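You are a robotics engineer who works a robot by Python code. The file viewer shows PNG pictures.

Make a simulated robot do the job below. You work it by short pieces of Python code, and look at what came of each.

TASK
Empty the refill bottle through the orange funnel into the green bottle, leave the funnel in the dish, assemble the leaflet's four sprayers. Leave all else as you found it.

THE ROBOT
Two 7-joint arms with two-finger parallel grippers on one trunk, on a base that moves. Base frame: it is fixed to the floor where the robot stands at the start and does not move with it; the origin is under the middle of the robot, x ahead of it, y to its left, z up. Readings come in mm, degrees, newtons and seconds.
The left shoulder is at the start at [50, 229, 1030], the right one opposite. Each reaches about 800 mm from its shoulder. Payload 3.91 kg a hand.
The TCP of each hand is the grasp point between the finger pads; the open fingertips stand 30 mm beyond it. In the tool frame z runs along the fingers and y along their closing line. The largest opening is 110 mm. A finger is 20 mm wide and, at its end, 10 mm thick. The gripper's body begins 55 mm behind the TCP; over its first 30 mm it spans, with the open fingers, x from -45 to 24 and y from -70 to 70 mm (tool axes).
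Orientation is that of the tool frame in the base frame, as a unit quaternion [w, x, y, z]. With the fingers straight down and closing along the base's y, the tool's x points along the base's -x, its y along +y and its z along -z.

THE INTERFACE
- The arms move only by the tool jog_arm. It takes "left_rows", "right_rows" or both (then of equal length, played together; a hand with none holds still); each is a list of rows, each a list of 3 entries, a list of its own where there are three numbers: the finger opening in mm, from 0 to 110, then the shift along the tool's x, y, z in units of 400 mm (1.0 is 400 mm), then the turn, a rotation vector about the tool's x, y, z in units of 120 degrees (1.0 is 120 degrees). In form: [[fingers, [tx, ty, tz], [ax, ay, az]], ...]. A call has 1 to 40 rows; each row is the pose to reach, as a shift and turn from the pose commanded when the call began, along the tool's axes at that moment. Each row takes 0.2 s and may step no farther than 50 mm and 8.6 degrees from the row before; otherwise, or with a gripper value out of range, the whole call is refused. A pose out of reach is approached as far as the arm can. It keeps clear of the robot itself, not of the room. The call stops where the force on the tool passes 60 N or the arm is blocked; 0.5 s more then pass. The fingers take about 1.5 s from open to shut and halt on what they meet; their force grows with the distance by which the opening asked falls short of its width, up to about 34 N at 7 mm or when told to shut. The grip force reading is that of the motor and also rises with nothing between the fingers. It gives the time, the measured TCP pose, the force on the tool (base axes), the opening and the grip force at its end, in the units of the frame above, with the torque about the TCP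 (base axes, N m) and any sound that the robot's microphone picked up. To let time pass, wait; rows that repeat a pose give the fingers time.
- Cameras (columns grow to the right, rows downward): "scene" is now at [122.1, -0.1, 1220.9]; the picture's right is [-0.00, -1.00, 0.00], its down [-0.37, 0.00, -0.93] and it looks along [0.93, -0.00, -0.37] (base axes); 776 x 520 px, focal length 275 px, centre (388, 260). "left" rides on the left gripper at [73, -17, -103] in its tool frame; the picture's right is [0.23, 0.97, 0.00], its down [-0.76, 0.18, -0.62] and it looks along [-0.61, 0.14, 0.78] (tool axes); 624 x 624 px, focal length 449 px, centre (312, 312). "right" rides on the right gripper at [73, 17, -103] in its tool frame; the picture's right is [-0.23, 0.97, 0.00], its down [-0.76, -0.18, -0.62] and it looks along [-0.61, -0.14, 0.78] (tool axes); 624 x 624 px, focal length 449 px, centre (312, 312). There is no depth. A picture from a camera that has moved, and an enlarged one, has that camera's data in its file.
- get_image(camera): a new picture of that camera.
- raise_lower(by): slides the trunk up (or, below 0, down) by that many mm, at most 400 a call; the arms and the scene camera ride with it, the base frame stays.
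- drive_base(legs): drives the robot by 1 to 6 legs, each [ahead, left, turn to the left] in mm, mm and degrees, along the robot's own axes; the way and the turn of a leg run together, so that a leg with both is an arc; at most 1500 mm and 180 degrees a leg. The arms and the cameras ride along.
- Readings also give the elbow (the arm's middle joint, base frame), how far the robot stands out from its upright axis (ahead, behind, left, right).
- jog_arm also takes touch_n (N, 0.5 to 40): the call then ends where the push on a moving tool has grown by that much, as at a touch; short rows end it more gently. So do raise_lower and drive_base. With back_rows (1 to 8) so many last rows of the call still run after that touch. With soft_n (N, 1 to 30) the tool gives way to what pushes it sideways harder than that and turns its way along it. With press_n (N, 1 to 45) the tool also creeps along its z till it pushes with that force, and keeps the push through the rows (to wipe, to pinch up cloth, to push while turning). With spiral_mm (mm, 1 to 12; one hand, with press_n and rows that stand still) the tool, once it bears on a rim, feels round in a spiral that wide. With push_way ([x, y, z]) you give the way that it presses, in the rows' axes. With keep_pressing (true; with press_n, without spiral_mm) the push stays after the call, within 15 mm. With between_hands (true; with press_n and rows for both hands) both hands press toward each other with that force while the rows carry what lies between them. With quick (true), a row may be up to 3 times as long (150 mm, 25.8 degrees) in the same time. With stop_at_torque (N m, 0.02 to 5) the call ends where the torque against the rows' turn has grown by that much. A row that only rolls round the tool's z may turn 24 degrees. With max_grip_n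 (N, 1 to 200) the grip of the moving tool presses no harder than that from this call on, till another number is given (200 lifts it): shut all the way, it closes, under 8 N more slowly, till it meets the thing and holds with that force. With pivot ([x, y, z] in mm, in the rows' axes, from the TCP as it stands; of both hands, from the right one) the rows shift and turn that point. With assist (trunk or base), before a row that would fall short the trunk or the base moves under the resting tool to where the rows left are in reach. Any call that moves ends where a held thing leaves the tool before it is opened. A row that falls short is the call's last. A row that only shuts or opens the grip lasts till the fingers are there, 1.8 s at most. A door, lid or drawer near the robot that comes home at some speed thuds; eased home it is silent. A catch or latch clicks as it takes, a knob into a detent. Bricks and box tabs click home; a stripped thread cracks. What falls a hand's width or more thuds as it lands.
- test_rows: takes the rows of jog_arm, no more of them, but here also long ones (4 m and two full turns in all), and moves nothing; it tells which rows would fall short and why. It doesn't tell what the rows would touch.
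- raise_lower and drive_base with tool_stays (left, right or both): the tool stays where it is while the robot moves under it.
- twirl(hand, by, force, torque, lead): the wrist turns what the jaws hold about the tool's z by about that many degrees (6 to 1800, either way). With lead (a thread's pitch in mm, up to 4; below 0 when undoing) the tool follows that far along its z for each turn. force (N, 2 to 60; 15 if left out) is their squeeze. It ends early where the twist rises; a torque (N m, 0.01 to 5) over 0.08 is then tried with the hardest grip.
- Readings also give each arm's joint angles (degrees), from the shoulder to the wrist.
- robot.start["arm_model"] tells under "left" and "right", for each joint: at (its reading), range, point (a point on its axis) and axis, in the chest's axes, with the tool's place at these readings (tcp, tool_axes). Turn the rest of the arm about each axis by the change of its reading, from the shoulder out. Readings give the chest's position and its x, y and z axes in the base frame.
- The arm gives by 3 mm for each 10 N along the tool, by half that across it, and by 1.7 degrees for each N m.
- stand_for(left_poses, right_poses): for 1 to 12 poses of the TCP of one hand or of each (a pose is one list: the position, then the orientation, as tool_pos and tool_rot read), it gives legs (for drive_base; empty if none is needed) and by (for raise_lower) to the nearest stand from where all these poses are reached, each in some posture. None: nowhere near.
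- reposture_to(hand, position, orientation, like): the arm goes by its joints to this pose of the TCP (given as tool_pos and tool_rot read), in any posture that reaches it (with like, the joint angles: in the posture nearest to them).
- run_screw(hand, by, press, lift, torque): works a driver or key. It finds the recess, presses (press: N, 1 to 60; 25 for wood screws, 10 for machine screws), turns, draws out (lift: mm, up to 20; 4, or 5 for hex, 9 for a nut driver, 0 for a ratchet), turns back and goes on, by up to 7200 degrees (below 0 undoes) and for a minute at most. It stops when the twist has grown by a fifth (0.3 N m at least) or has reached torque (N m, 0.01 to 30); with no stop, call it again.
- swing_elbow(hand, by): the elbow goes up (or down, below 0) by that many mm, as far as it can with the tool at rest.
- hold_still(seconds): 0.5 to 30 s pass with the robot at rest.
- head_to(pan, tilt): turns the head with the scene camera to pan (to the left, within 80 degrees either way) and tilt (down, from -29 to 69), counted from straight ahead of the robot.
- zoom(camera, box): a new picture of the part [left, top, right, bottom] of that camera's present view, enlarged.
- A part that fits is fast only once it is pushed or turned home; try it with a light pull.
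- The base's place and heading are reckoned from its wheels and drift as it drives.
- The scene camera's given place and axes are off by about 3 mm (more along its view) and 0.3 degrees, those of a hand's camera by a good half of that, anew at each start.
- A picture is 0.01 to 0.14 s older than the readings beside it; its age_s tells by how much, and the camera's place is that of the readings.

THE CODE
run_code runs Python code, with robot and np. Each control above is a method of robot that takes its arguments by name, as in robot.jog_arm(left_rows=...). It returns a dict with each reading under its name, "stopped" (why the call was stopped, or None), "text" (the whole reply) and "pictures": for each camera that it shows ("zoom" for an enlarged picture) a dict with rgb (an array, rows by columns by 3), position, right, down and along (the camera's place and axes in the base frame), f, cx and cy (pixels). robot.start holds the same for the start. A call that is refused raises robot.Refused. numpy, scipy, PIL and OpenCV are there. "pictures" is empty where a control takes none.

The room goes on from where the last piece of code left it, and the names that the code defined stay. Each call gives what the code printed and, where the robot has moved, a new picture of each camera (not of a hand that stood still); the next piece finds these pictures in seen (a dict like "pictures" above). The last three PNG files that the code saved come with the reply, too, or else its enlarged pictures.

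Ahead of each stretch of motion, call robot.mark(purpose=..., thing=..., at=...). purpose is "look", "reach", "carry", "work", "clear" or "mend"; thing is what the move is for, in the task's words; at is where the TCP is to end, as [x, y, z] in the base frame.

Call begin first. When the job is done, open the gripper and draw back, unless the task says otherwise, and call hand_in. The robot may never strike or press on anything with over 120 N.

Request:
begin()

```text
The code runs in /workdir/runs/start0.
time_s: 0.0
left_tool_pos: [351.2, 346.6, 1088.7]
left_tool_rot: [0.001, -0.001, 1.0, 0.0]
left_contact_force: [-0.3, -0.4, -1.0]
left_torque: [-0.03, 0.01, 0.0]
left_finger_gap: 109.7
left_grip_force: 0.0
left_joint angles: [-6.2, 125.7, 30.0, 103.9, 130.2, -99.3, 29.1]
left_elbow: [90.2, 476.6, 1213.5]
right_tool_pos: [286.9, -345.0, 1004.4]
right_tool_rot: [0.0, 0.001, 1.0, 0.0]
right_contact_force: [-0.2, -0.4, -0.3]
right_torque: [0.02, -0.02, 0.03]
right_finger_gap: 110.0
right_grip_force: 0.1
right_joint angles: [13.1, 112.1, 11.6, 126.3, -57.6, 96.2, -142.2]
right_elbow: [43.9, -515.6, 1151.8]
trunk travel left (down, up): [-250.0, 253.0]
robot x, y, heading: [1.3, -3.5, 0.1]
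stands out: [398.0, 295.0, 549.0, 588.0]
chest position: [0.8, -0.3, 1030.3]
chest axes: [[1.0, 0.0, 0.0], [0.0, 1.0, 0.0], [0.0, 0.0, 1.0]]
head pan, tilt: [0.0, 21.9]
at 0 s; pictures: scene, right, left
```

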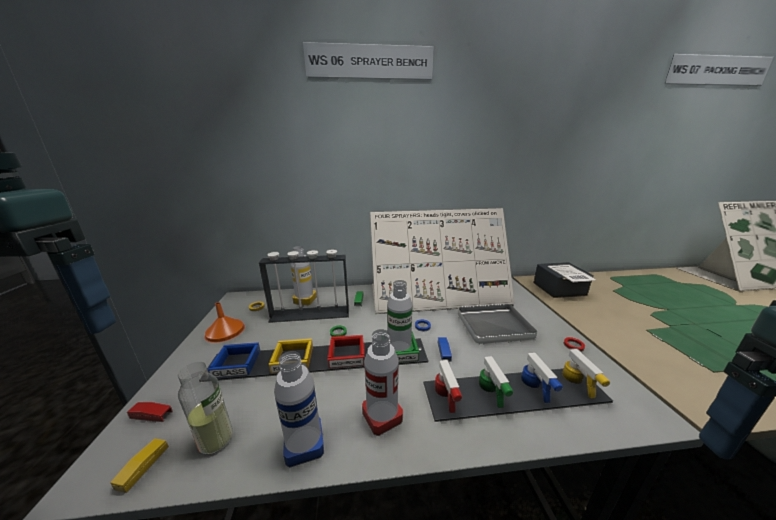

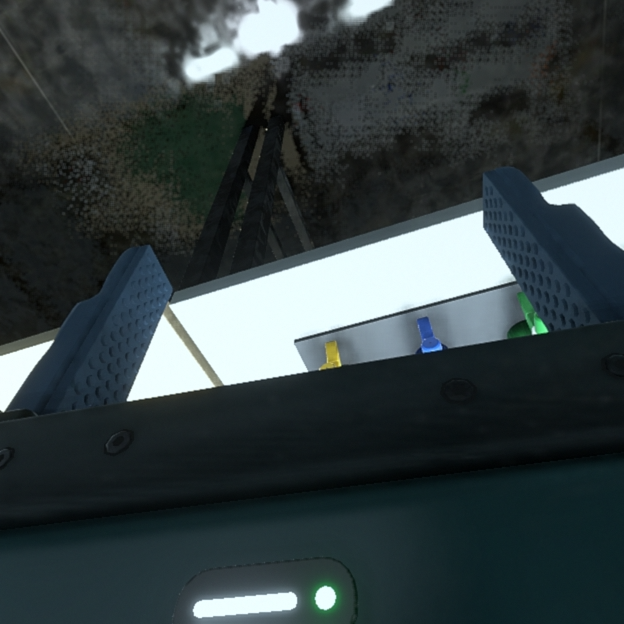

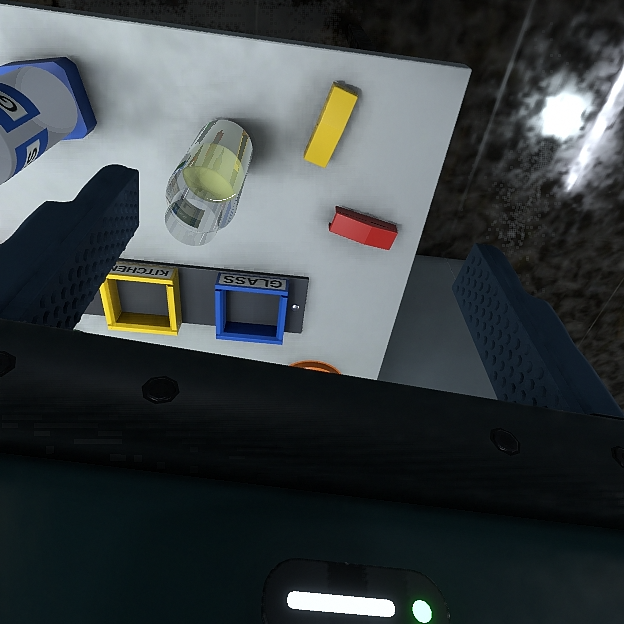

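```python
import numpy as np
from PIL import Image
print(robot.start.keys())
for k,p in robot.start['pictures'].items():
    print(k,{a:(b if a!='rgb' else b.shape) for a,b in p.items()})
print(robot.start['arm_model'])
r=robot.zoom(camera='scene',box=[365,200,520,315])
print(r['text']); print({a:(b if a!='rgb' else b.shape) for a,b in r['pictures']['zoom'].items()})
Image.fromarray(r['pictures']['zoom']['rgb']).save('leaf.png')
```

```text
dict_keys(['stopped', 'text', 'time_s', 'left_tool_pos', 'left_tool_rot', 'left_contact_force', 'left_torque', 'left_finger_gap', 'left_grip_force', 'left_joint angles', 'left_elbow', 'right_tool_pos', 'right_tool_rot', 'right_contact_force', 'right_torque', 'right_finger_gap', 'right_grip_force', 'right_joint angles', 'right_elbow', 'trunk travel left (down, up)', 'robot x, y, heading', 'stands out', 'chest position', 'chest axes', 'head pan, tilt', 'pictures', 'arm_model'])
scene {'position': array([ 1.2210e+02, -1.0000e-01,  1.2209e+03]), 'right': array([-7.e-04, -1.e+00,  0.e+00]), 'down': array([-3.729e-01,  3.000e-04, -9.279e-01]), 'along': array([ 9.279e-01, -7.000e-04, -3.729e-01]), 'f': 275.1, 'cx': 388.0, 'cy': 260.0, 'age_s': 0.026, 'rgb': (520, 776, 3)}
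right {'position': array([ 214.8, -329. , 1107.7]), 'right': array([ 2.279e-01,  9.737e-01, -1.000e-04]), 'down': array([ 0.7611, -0.1781,  0.6237]), 'along': array([ 0.6072, -0.1422, -0.7817]), 'f': 448.7, 'cx': 312.0, 'cy': 312.0, 'age_s': 0.025, 'rgb': (624, 624, 3)}
left {'position': array([ 278.5,  328.4, 1190.2]), 'right': array([-2.280e-01,  9.737e-01,  7.000e-04]), 'down': array([0.7618, 0.178 , 0.6228]), 'along': array([ 0.6063,  0.1426, -0.7823]), 'f': 448.7, 'cx': 312.0, 'cy': 312.0, 'age_s': 0.022, 'rgb': (624, 624, 3)}
{'left': {'at': [-6.18, 125.68, 30.01, 103.89, 130.23, -99.32, 29.07], 'range': [[-66.0, 170.0], [-23.0, 147.0], [-147.0, 147.0], [2.0, 144.0], [-164.0, 164.0], [-115.0, 115.0], [-172.0, 172.0]], 'point': [[50.0, 164.6, 0.0], [50.0, 229.0, 0.0], [55.8, 304.5, 53.9], [87.6, 475.0, 186.0], [176.0, 443.4, 214.3], [352.1, 345.9, 247.4], [352.1, 345.9, 192.4]], 'axis': [[0.0, -1.0, 0.0], [0.9942, 0.0, -0.1076], [-0.0628, -0.8122, -0.5799], [0.4215, 0.5051, -0.7531], [-0.8631, 0.4782, -0.1623], [-0.4846, -0.8748, -0.0003], [-0.0004, -0.0001, 1.0]], 'slides': [False, False, False, False, False, False, False], 'tcp': [352.1, 345.9, 57.4], 'tool_axes': [[-1.0, -0.0015, -0.0004], [-0.0015, 1.0, 0.0001], [0.0004, 0.0001, -1.0]]}, 'right': {'at': [13.1, 112.06, 11.56, 126.32, -57.58, 96.19, -142.2], 'range': [[-66.0, 170.0], [-23.0, 147.0], [-147.0, 147.0], [2.0, 144.0], [-164.0, 164.0], [-115.0, 115.0], [-172.0, 172.0]], 'point': [[50.0, -164.6, 0.0], [50.0, -229.0, 0.0], [42.1, -315.2, 34.0], [41.8, -514.8, 121.5], [126.7, -470.3, 142.5], [286.9, -346.0, 164.5], [286.9, -346.0, 109.5]], 'axis': [[0.0, -1.0, 0.0], [-0.974, 0.0, -0.2267], [-0.0851, -0.9268, 0.3658], [-0.401, 0.368, 0.8389], [0.7854, 0.6095, 0.108], [-0.6131, 0.79, -0.0004], [0.0004, -0.0002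, -1.0]], 'slides': [False, False, False, False, False, False, False], 'tcp': [287.0, -346.0, -25.5], 'tool_axes': [[-1.0, -0.0002, -0.0004], [-0.0002, 1.0, -0.0002], [0.0004, -0.0002, -1.0]]}}
4.52 times; it has an f, cx and cy of its own
{'position': array([ 1.2210e+02, -1.0000e-01,  1.2209e+03]), 'right': array([-7.e-04, -1.e+00,  0.e+00]), 'down': array([-3.729e-01,  3.000e-04, -9.279e-01]), 'along': array([ 9.279e-01, -7.000e-04, -3.729e-01]), 'f': 1244.1, 'cx': 141.6, 'cy': 271.3, 'age_s': 0.026, 'rgb': (520, 776, 3)}
at 0 s; pictures: leaf.png
```

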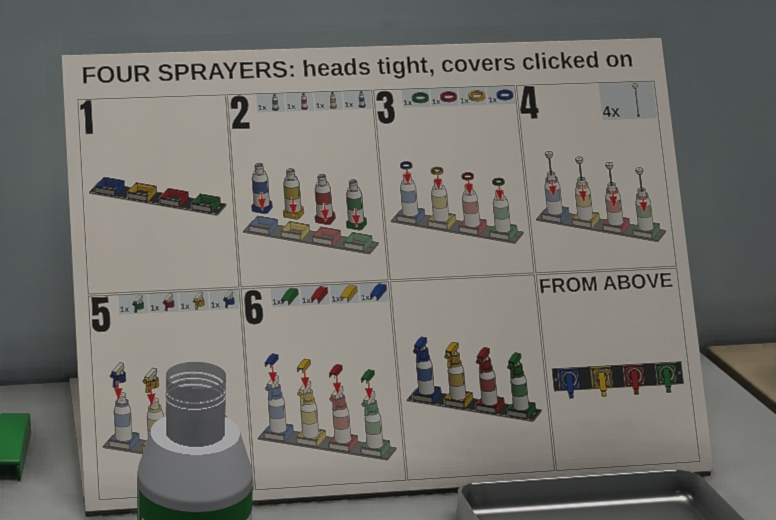

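```python
def Z(box,name,cam='scene',up=1):
    r=robot.zoom(camera=cam,box=box)
    p=r['pictures']['zoom']
    im=Image.fromarray(p['rgb'])
    if up!=1: im=im.resize((int(im.width*up),int(im.height*up)),Image.LANCZOS)
    im.save(name+'.png')
    print(name,r['text'],p['f'],p['cx'],p['cy'],p['rgb'].shape)
    return p
Z([370,212,445,262],'a',up=1.6);Z([437,212,512,262],'b',up=1.6);Z([372,255,447,305],'c',up=1.6)
```

```text
a 10.35 times; it has an f, cx and cy of its own 2846.8 186.2 498.0 (520, 776, 3)
b 10.35 times; it has an f, cx and cy of its own 2846.8 -507.0 498.0 (520, 776, 3)
c 10.35 times; it has an f, cx and cy of its own 2846.8 165.5 53.1 (520, 776, 3)
at 0 s; pictures: a.png, b.png, c.png
```

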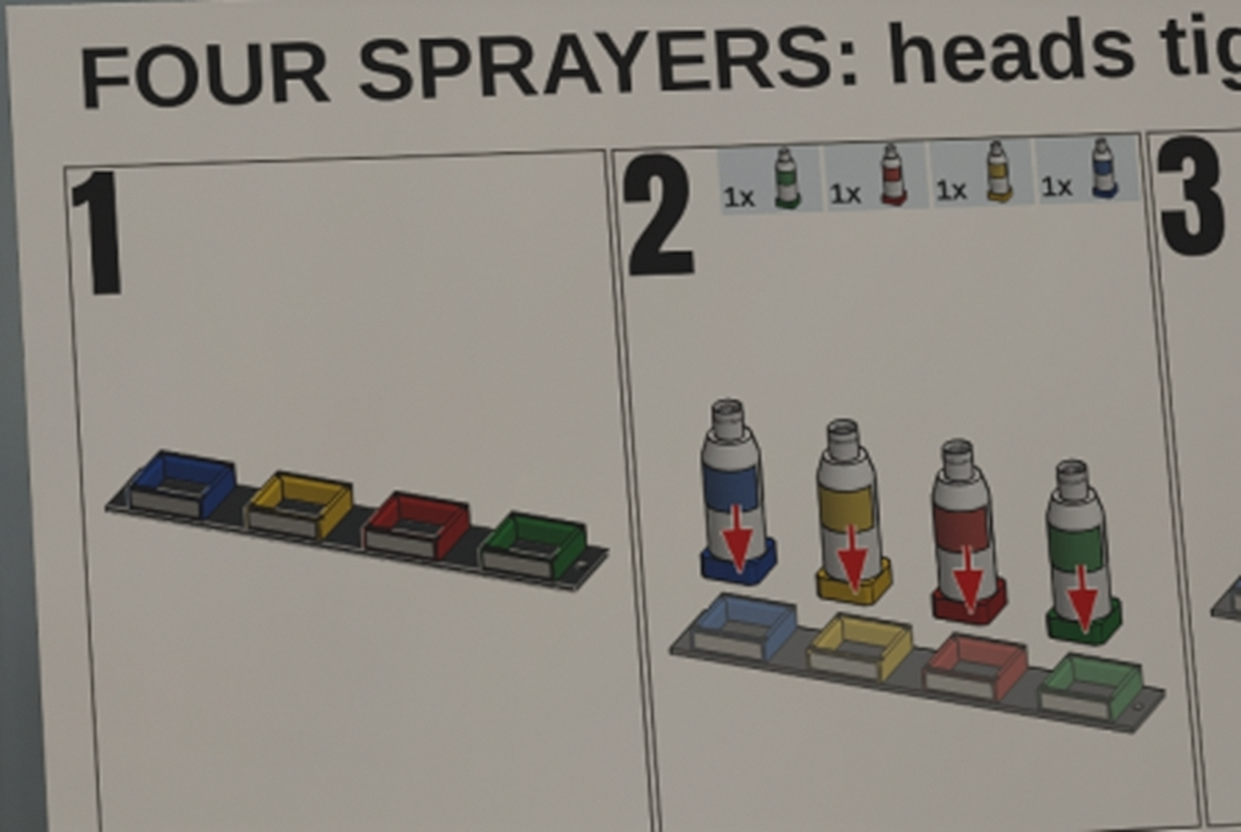

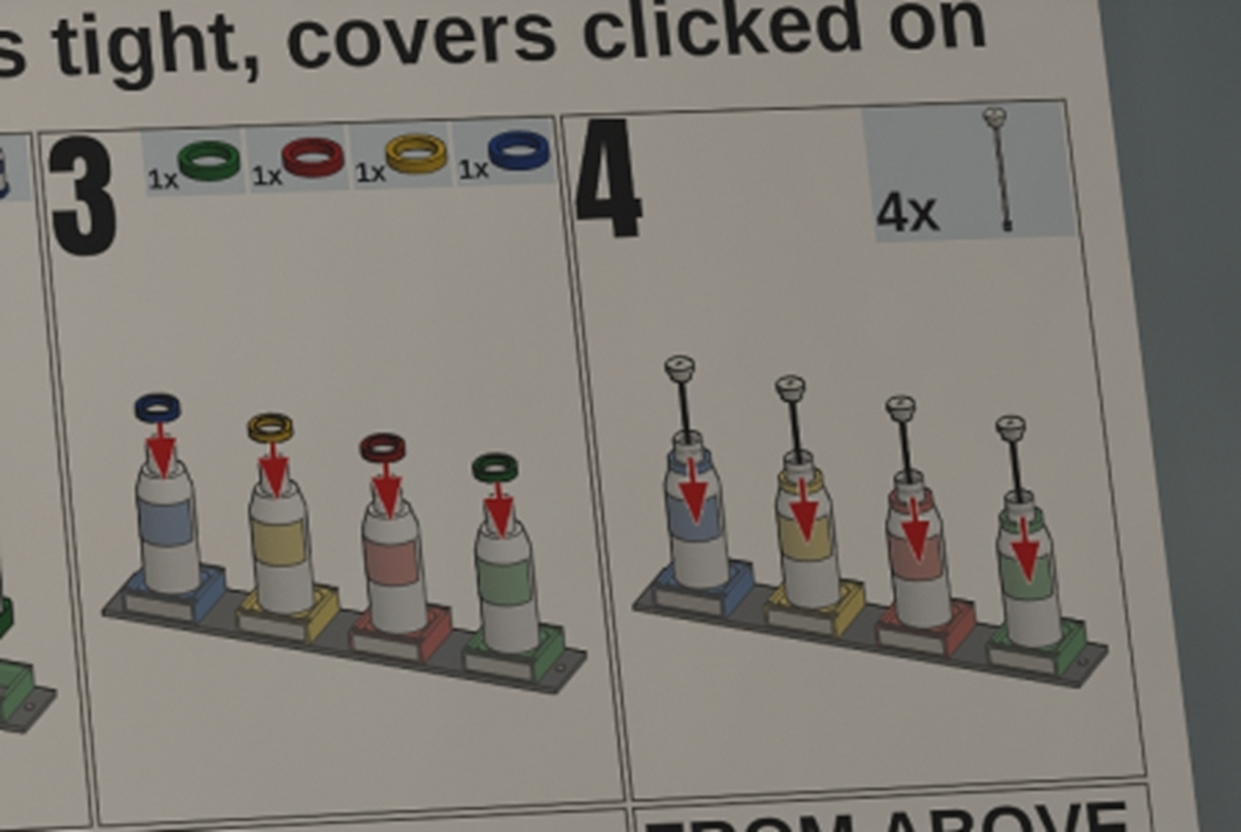

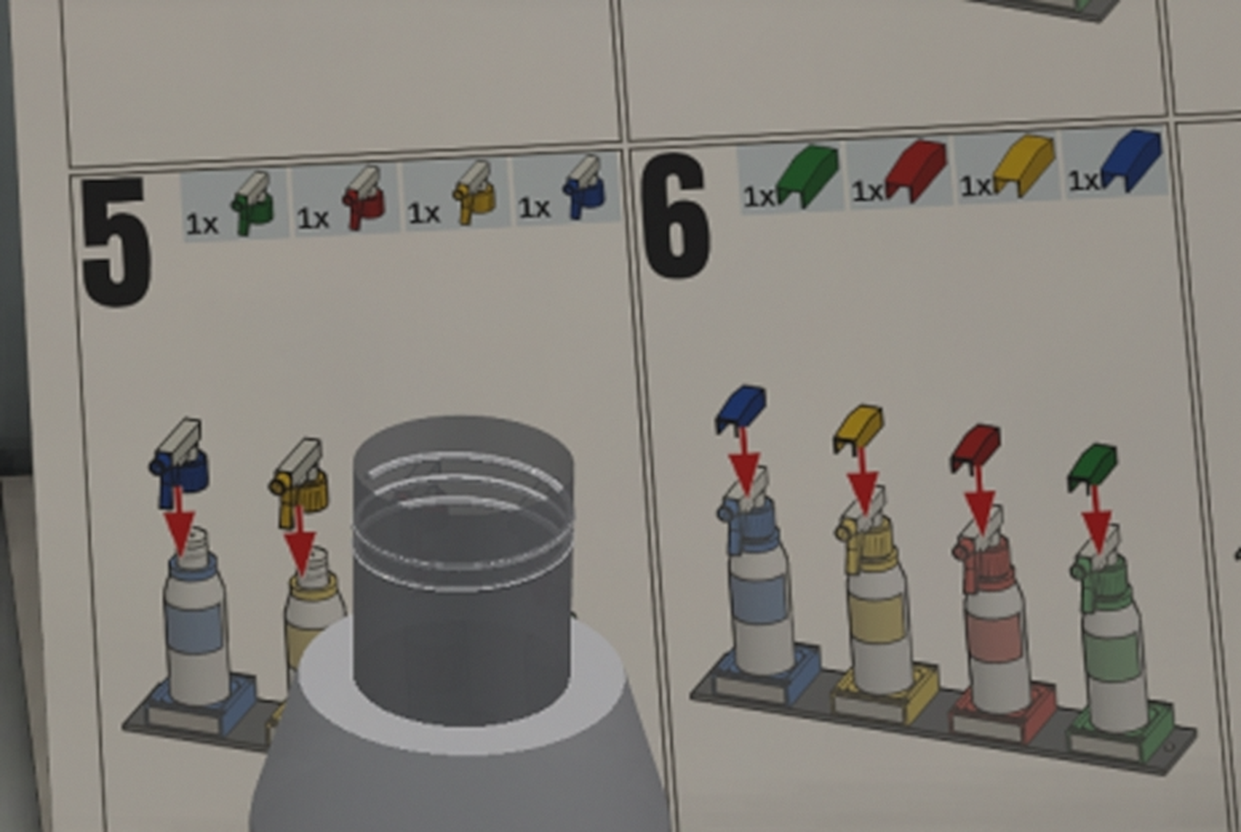

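```python
Z([437,255,512,305],'a',up=1.6);Z([420,335,620,430],'b',up=1.6);Z([235,235,375,330],'c',up=1.6)
```

```text
a 10.35 times; it has an f, cx and cy of its own 2846.8 -507.0 53.1 (520, 776, 3)
b 3.88 times; it has an f, cx and cy of its own 1067.5 -124.2 -215.3 (520, 776, 3)
c 5.47 times; it has an f, cx and cy of its own 1506.0 842.3 136.8 (520, 776, 3)
at 0 s; pictures: a.png, b.png, c.png
```

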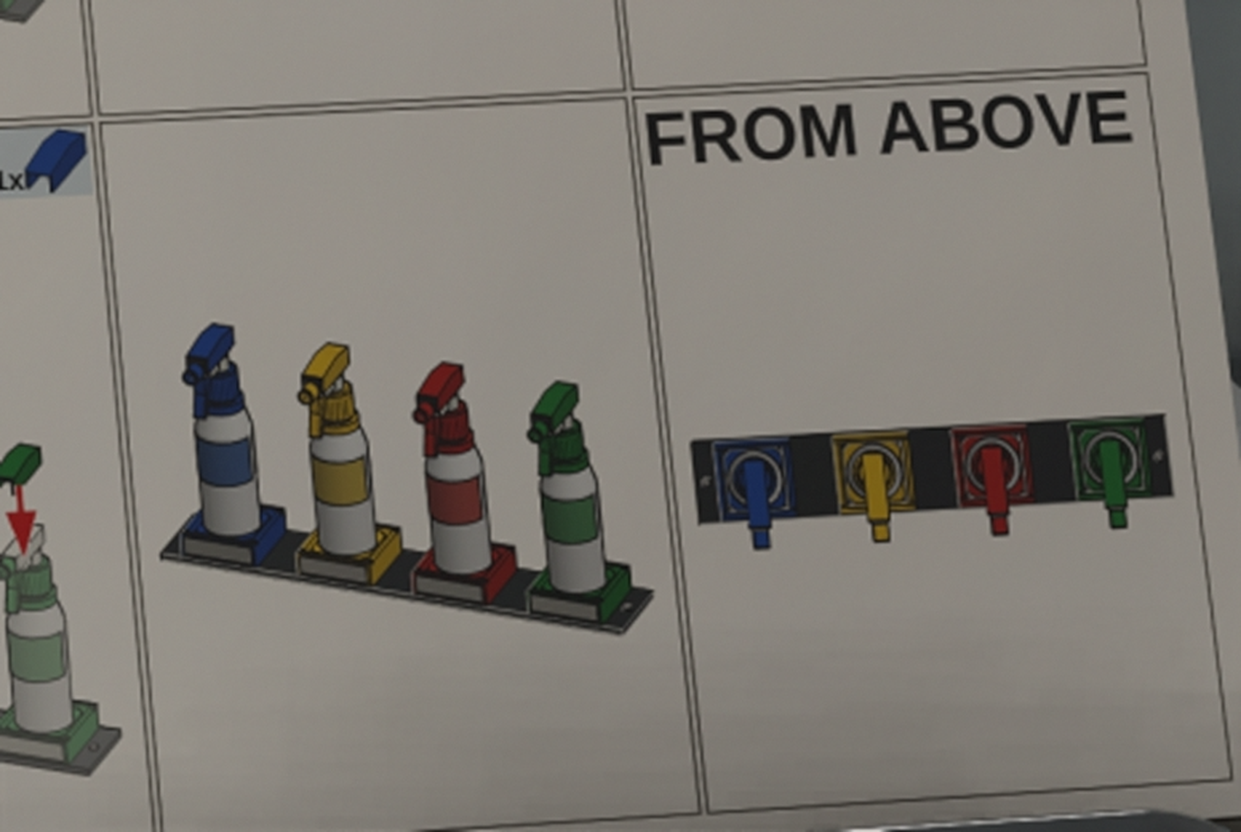

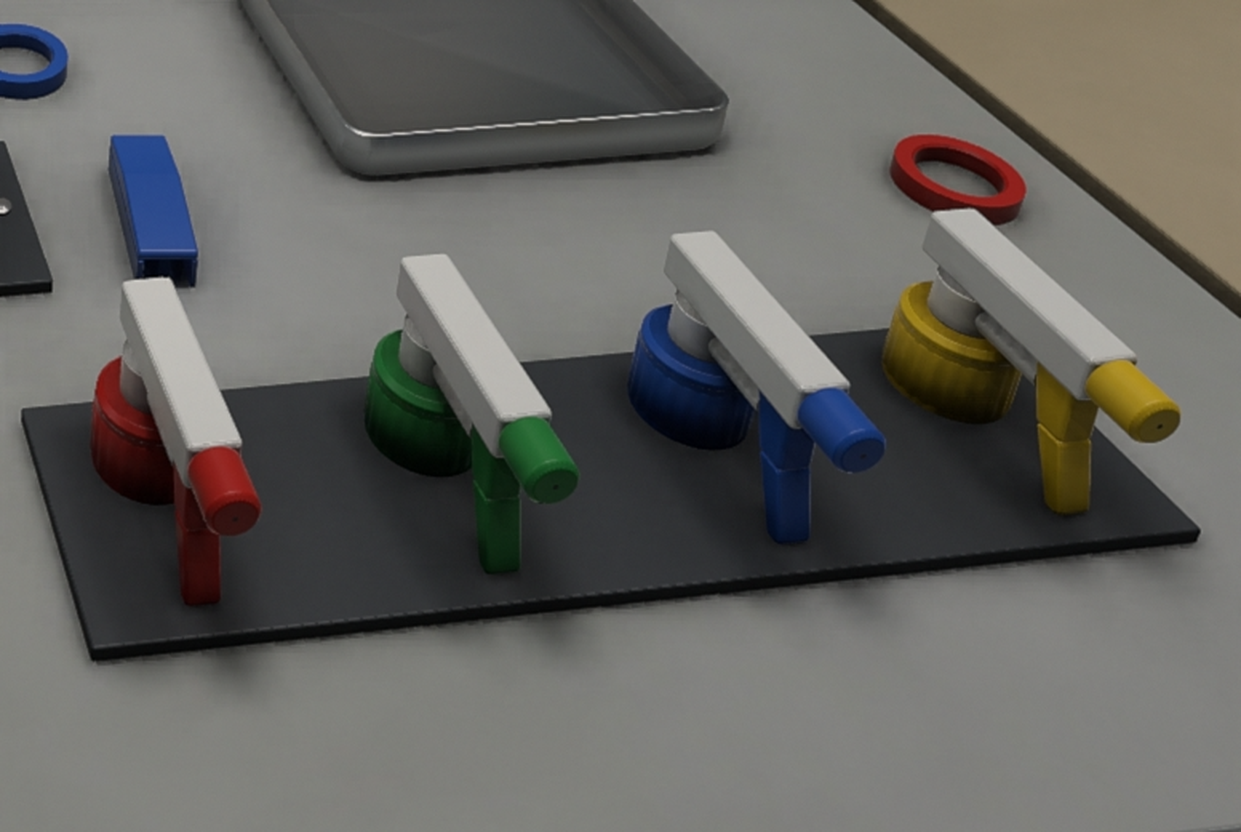

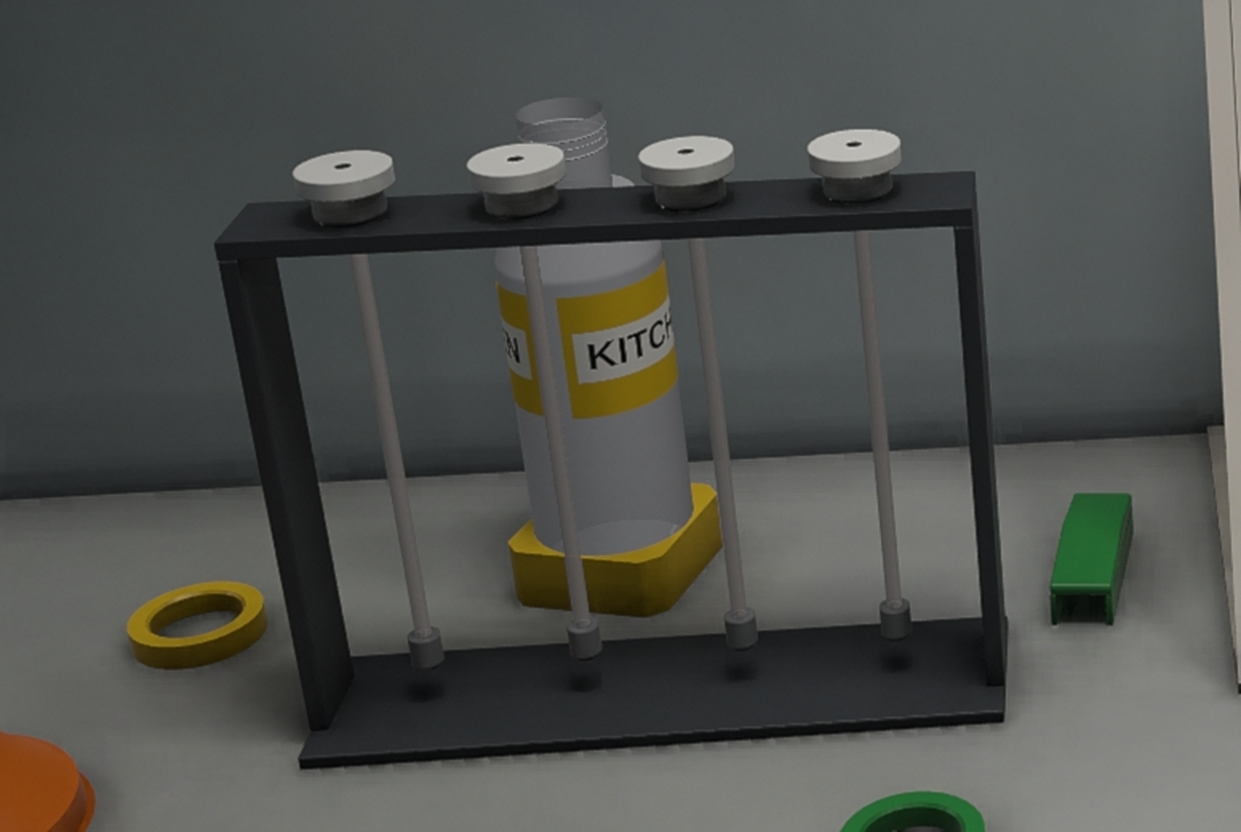

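```python
Z([190,290,320,385],'a',up=1.6);Z([310,275,460,385],'b',up=1.6);Z([100,350,330,500],'c',up=1.6)
```

```text
a 5.47 times; it has an f, cx and cy of its own 1506.0 1116.0 -164.2 (520, 776, 3)
b 4.73 times; it has an f, cx and cy of its own 1300.7 402.2 -70.9 (520, 776, 3)
c 3.37 times; it has an f, cx and cy of its own 928.3 971.7 -296.7 (520, 776, 3)
at 0 s; pictures: a.png, b.png, c.png
```

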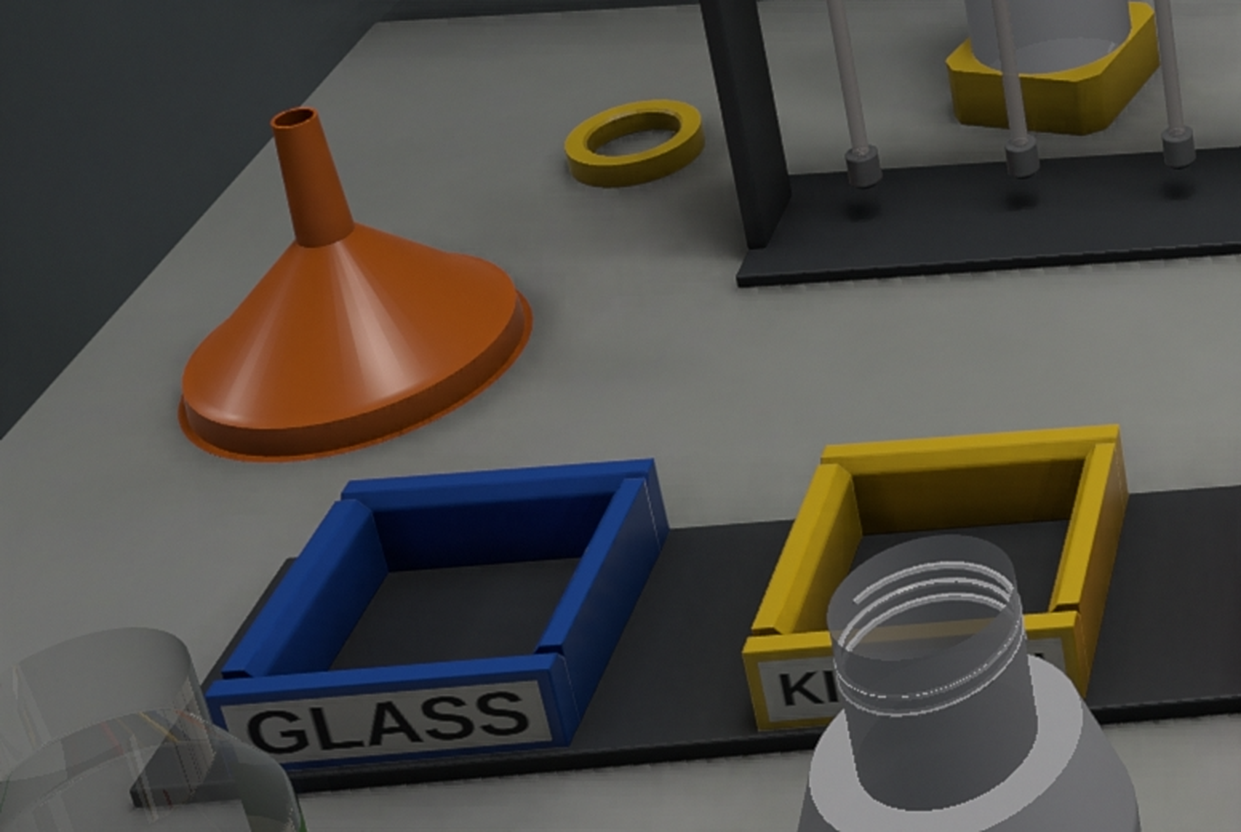

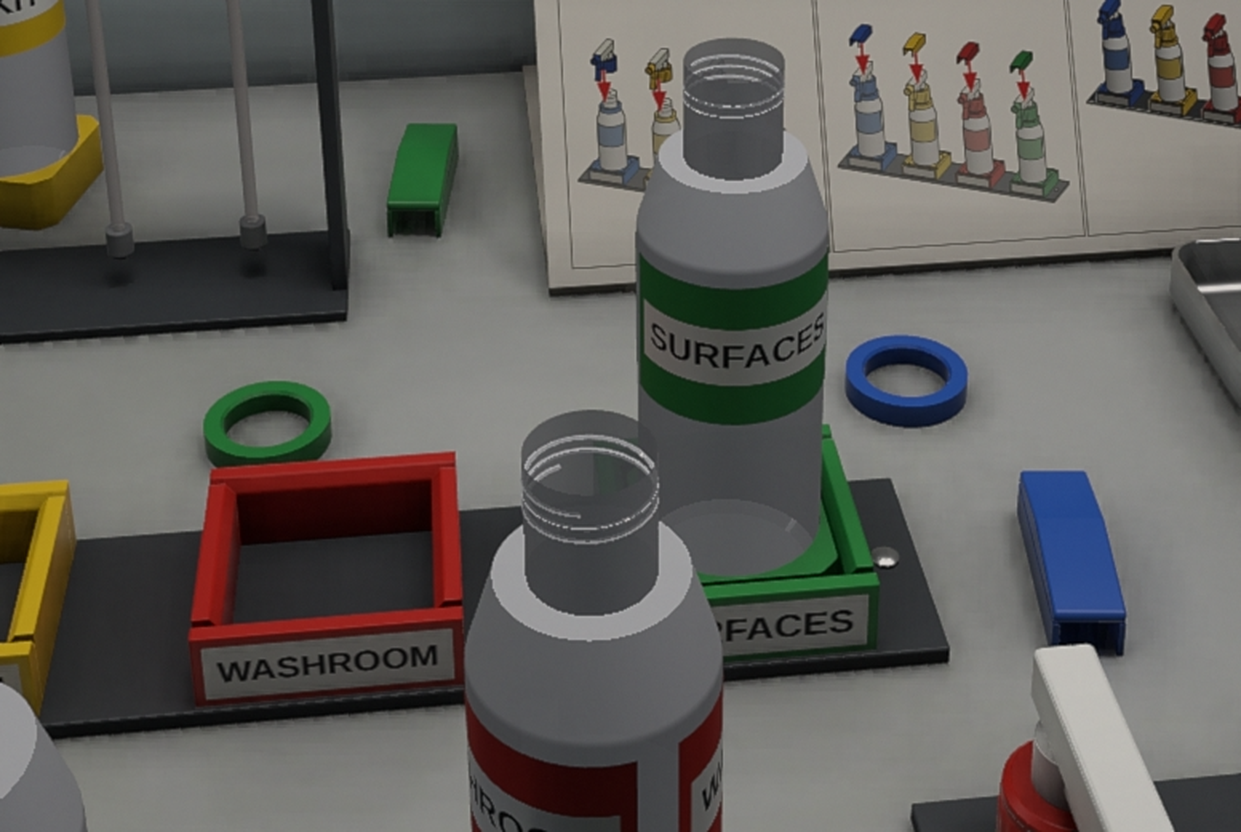

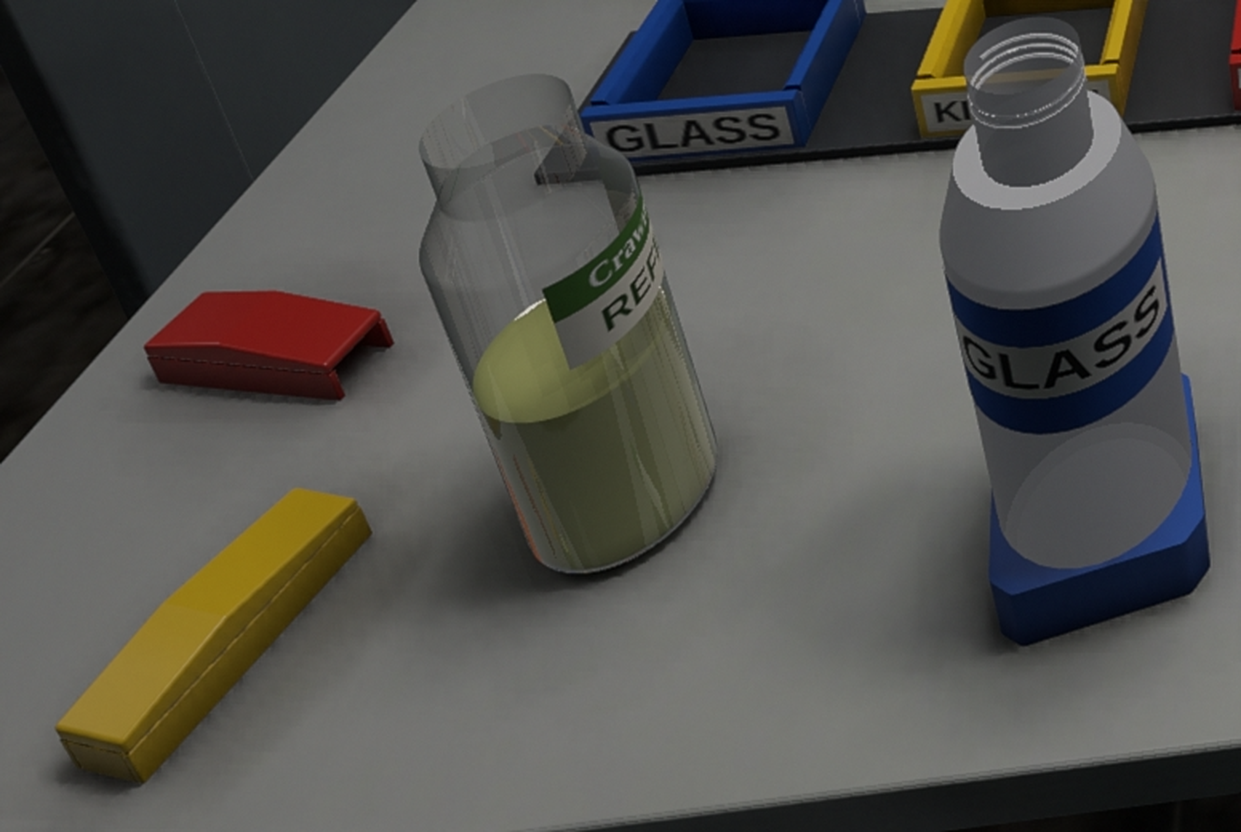

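```python
import cv2
from scipy.spatial.transform import Rotation as Rot, Slerp
from PIL import ImageDraw
np.set_printoptions(precision=2,suppress=True,linewidth=150)
def ray(p,u,v):
    d=p['along']+p['right']*(u-p['cx'])/p['f']+p['down']*(v-p['cy'])/p['f']
    return np.array(p['position'],float), d/np.linalg.norm(d)
def hit(p,u,v,z):
    o,d=ray(p,u,v); return o+d*(z-o[2])/d[2]
def proj(p,X):
    X=np.asarray(X,float)-p['position']
    w=X@p['along']
    return np.stack([p['cx']+p['f']*(X@p['right'])/w,p['cy']+p['f']*(X@p['down'])/w],-1)
def tri(*obs):
    A=np.zeros((3,3));b=np.zeros(3);rs=[]
    for p,u,v in obs:
        o,d=ray(p,u,v);M=np.eye(3)-np.outer(d,d);A+=M;b+=M@o;rs.append((o,M))
    X=np.linalg.solve(A,b)
    return X,[round(float(np.linalg.norm(M@(X-o))),2) for o,M in rs]
P={}
def Z(box,name,cam='scene',up=1.6,save=True):
    r=robot.zoom(camera=cam,box=[int(round(b)) for b in box])
    p=dict(r['pictures']['zoom'])
    if up!=1:
        h,w=p['rgb'].shape[:2]
        W,H=int(round(w*up)),int(round(h*up))
        p['rgb']=cv2.resize(p['rgb'],(W,H),interpolation=cv2.INTER_CUBIC)
        p['f']*=up;p['cx']*=up;p['cy']*=up
    P[name]=p
    if save: Image.fromarray(p['rgb']).save(name+'.png')
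    return p
S0=robot.start['pictures']
Z([200,20,480,300],'l1','left');Z([80,220,340,400],'l2','left');Z([280,270,560,400],'r1','right')
```

```text
at 0 s; pictures: l1.png, l2.png, r1.png
```

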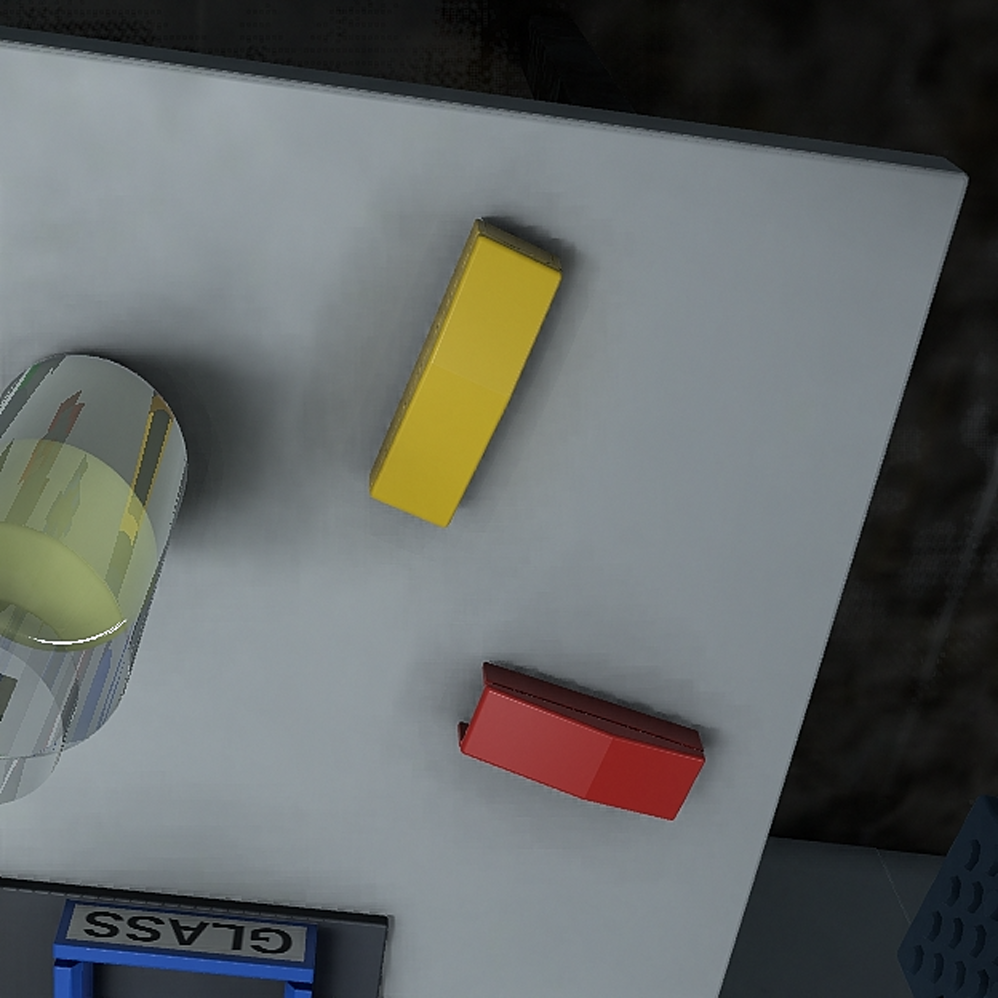

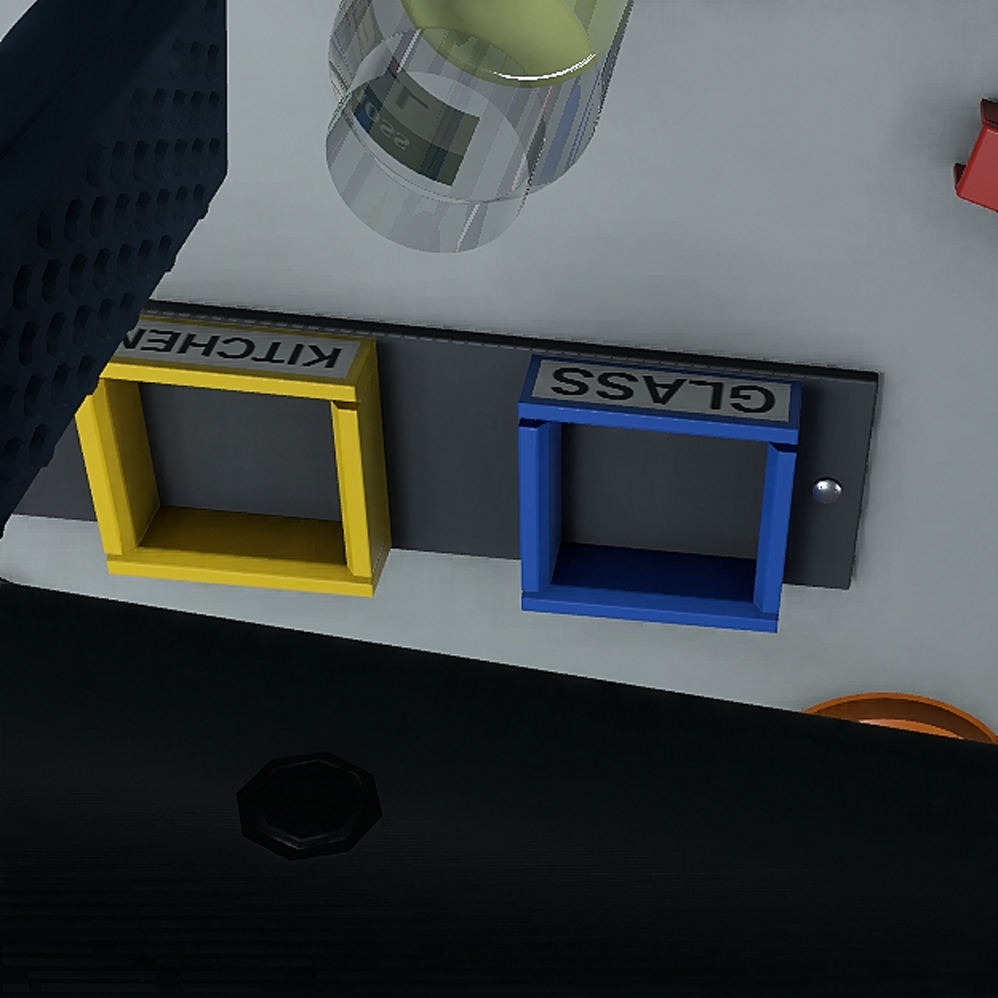

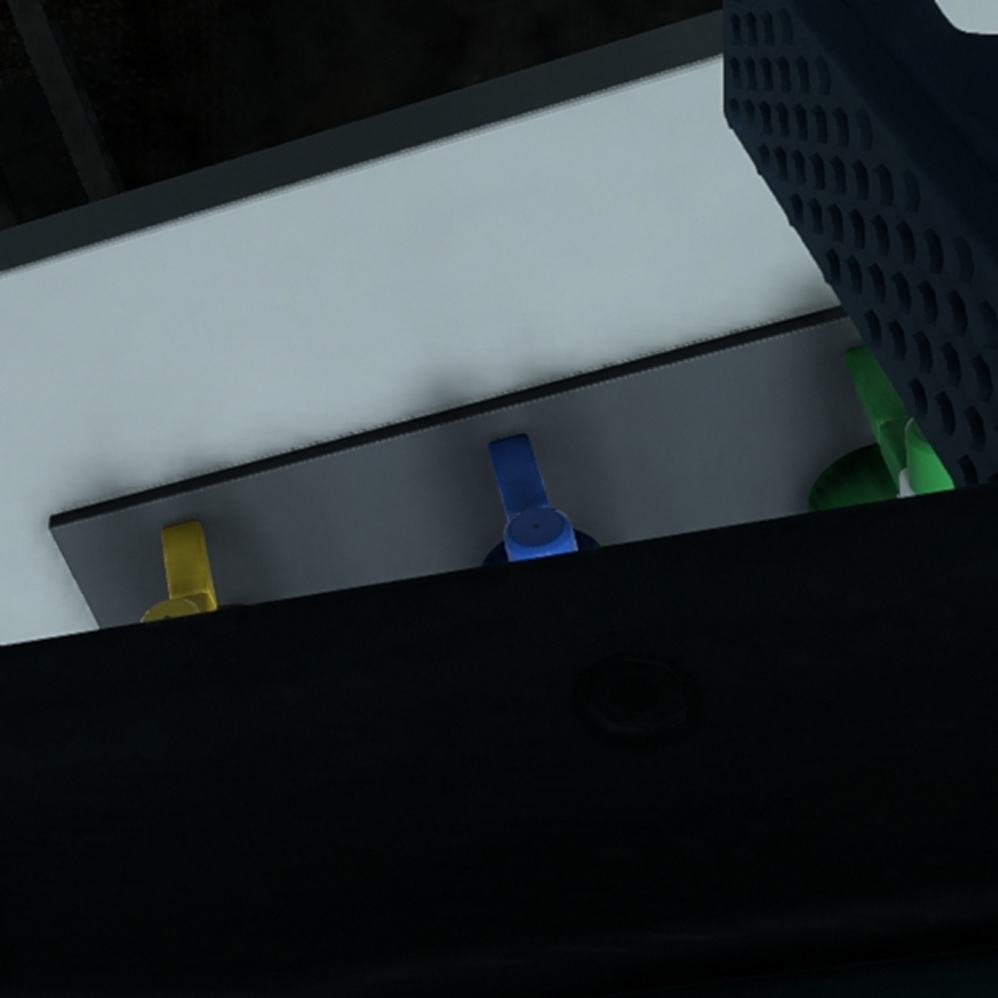

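```python
Z([190,290,320,385],'sa',save=False);Z([310,275,460,385],'sb',save=False);Z([100,350,330,500],'sc',save=False)
Z([420,335,620,430],'sh',save=False);Z([235,235,375,330],'sr',save=False)
print('red cover bottom corner',tri((P['sc'],341,398),(P['l1'],485,662)))
print('red cover bottom far corner',tri((P['sc'],392,346),(P['l1'],460,725)))
print('yellow cover bottom corner',tri((P['sc'],141,783),(P['l1'],479,218)))
print('yellow cover top corner',tri((P['sc'],297,489),(P['l1'],447,526)))
print('blue socket top back left',tri((P['sa'],346,482),(P['l2'],777,632)))
print('blue socket top back right',tri((P['sa'],654,459),(P['l2'],523,609)))
print('yel socket top back left',tri((P['sa'],824,447),(P['l2'],373,596)))
print('yel socket top back right',tri((P['sa'],1119,425),(P['l2'],109,573)))
print('plate front left top',tri((P['sa'],134,793),(P['l2'],879,379)))
print('mat corner top',tri((P['sh'],1199,531),(P['r1'],50,527)))
print('blue nozzle hole',tri((P['sh'],863,455),(P['r1'],536,525)))
```

```text
red cover bottom corner (array([464.27, 395.86, 775.91]), [1.48, 1.48])
red cover bottom far corner (array([484.99, 394.33, 774.45]), [1.11, 1.11])
yellow cover bottom corner (array([355.87, 365.19, 776.54]), [1.3, 1.3])
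yellow cover top corner (array([424.25, 374.45, 789.67]), [1.42, 1.42])
blue socket top back left (array([633.21, 375.84, 805.1 ]), [0.91, 0.91])
blue socket top back right (array([642.41, 299.65, 804.56]), [1.33, 1.33])
yel socket top back left (array([646.12, 255.75, 805.67]), [1.18, 1.18])
yel socket top back right (array([654.82, 179.5 , 805.74]), [1.38, 1.38])
plate front left top (array([554.72, 388.98, 777.94]), [1.67, 1.67])
mat corner top (array([ 491.12, -411.06,  794.66]), [0.59, 0.59])
blue nozzle hole (array([ 474.74, -292.03,  841.47]), [0.92, 0.92])
at 0 s; pictures: 017_zoom.png, 018_zoom.png, 019_zoom.png
```

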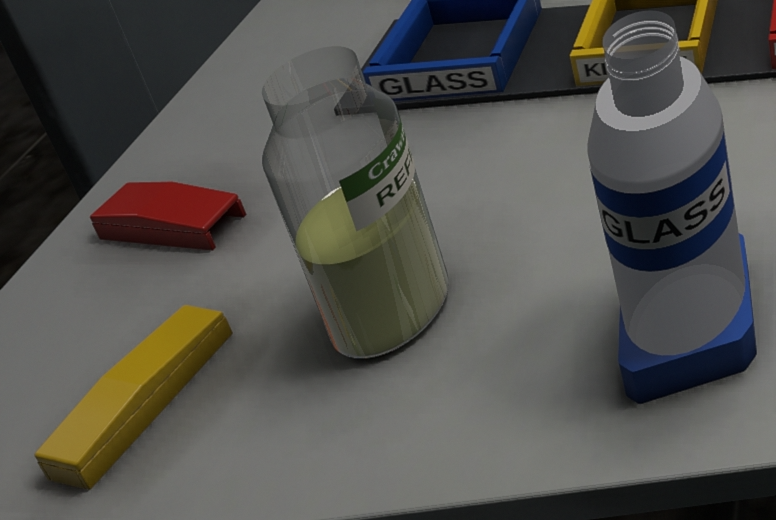

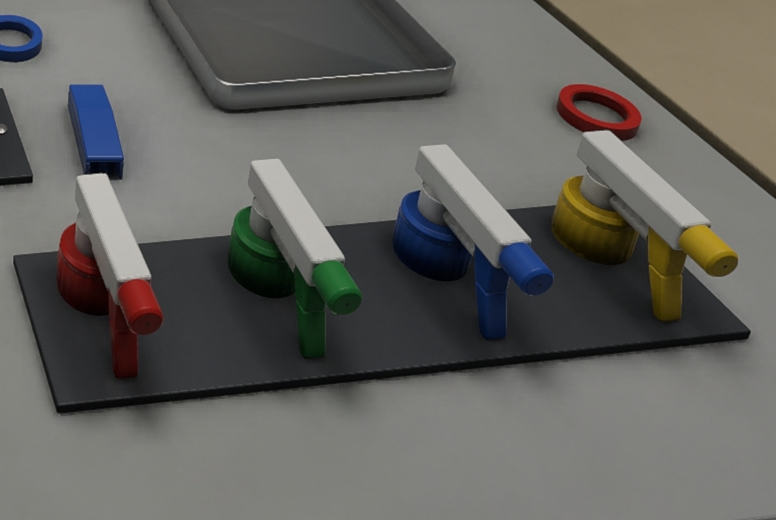

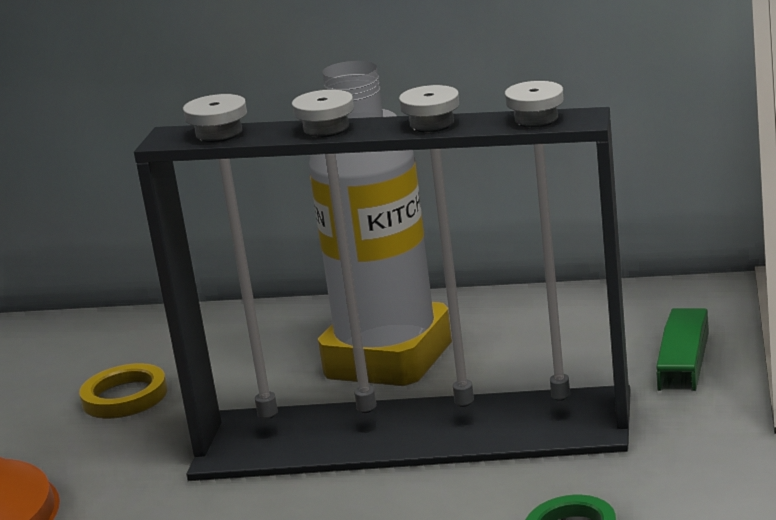

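```python
ZT=782
s=S0['scene']
for n,(u,v) in dict(tbl_fl=(24,519),tbl_fr=(700,441),tbl_bl=(229,291),tbl_br=(512,277),funnel=(224,331),yring=(256,307),gring=(338,332),bring=(423,326),rring=(574,345),gcov=(359,300),bcov=(444,350),ycov=(141,467),rcov=(150,413),dish_fl=(476,342),dish_fr=(537,338),dish_bl=(459,313),dish_br=(512,309),ybot=(305,301),bbot=(304,449),rbot=(383,420),refill=(213,439),rack_fl=(269,321.5),rack_fr=(349,316.5),leaf_l=(375,312.5),leaf_r=(514,307)).items():
    print(n,hit(s,u,v,ZT))
def ortho(p,z,xr,yr,sc=1.5):
    xs=np.arange(xr[1],xr[0],-1/sc);ys=np.arange(yr[1],yr[0],-1/sc)
    Y,X=np.meshgrid(ys,xs)
    uv=proj(p,np.stack([X,Y,np.full_like(X,z)],-1)).astype(np.float32)
    return cv2.remap(p['rgb'],uv[...,0]-0.5,uv[...,1]-0.5,cv2.INTER_CUBIC)
pz=Z([20,190,720,520],'wide',save=False)
Image.fromarray(ortho(s,ZT,(280,1150),(-600,600),1.0)).save('o.png')
Z([340,320,430,440],'a');
Z([450,295,600,360],'b');
```

```text
tbl_fl [325.53 465.65 782.  ]
tbl_fr [ 426.37 -506.5   782.  ]
tbl_bl [936.8  530.58 782.  ]
tbl_br [1044.85 -460.61  782.  ]
funnel [718.46 426.72 782.  ]
yring [836.1  395.65 782.  ]
gring [714.02 129.01 782.  ]
bring [739.97 -94.33 782.  ]
rring [ 662.55 -450.39  782.  ]
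gcov [877.27  90.44 782.  ]
bcov [ 644.89 -132.56  782.  ]
ycov [387.6  367.62 782.  ]
rcov [478.13 426.78 782.  ]
dish_fl [ 673.88 -216.68  782.  ]
dish_fr [ 689.22 -374.3   782.  ]
dish_bl [ 803.03 -205.94  782.  ]
dish_br [ 824.41 -368.23  782.  ]
ybot [871.24 258.38 782.  ]
bbot [413.97 132.32 782.  ]
rbot [464.07   8.39 782.  ]
refill [430.25 285.54 782.  ]
rack_fl [761.04 326.57 782.  ]
rack_fr [785.28 109.83 782.  ]
leaf_l [805.83  37.1  782.  ]
leaf_r [ 835.56 -378.9   782.  ]
at 0 s; pictures: o.png, a.png, b.png
```

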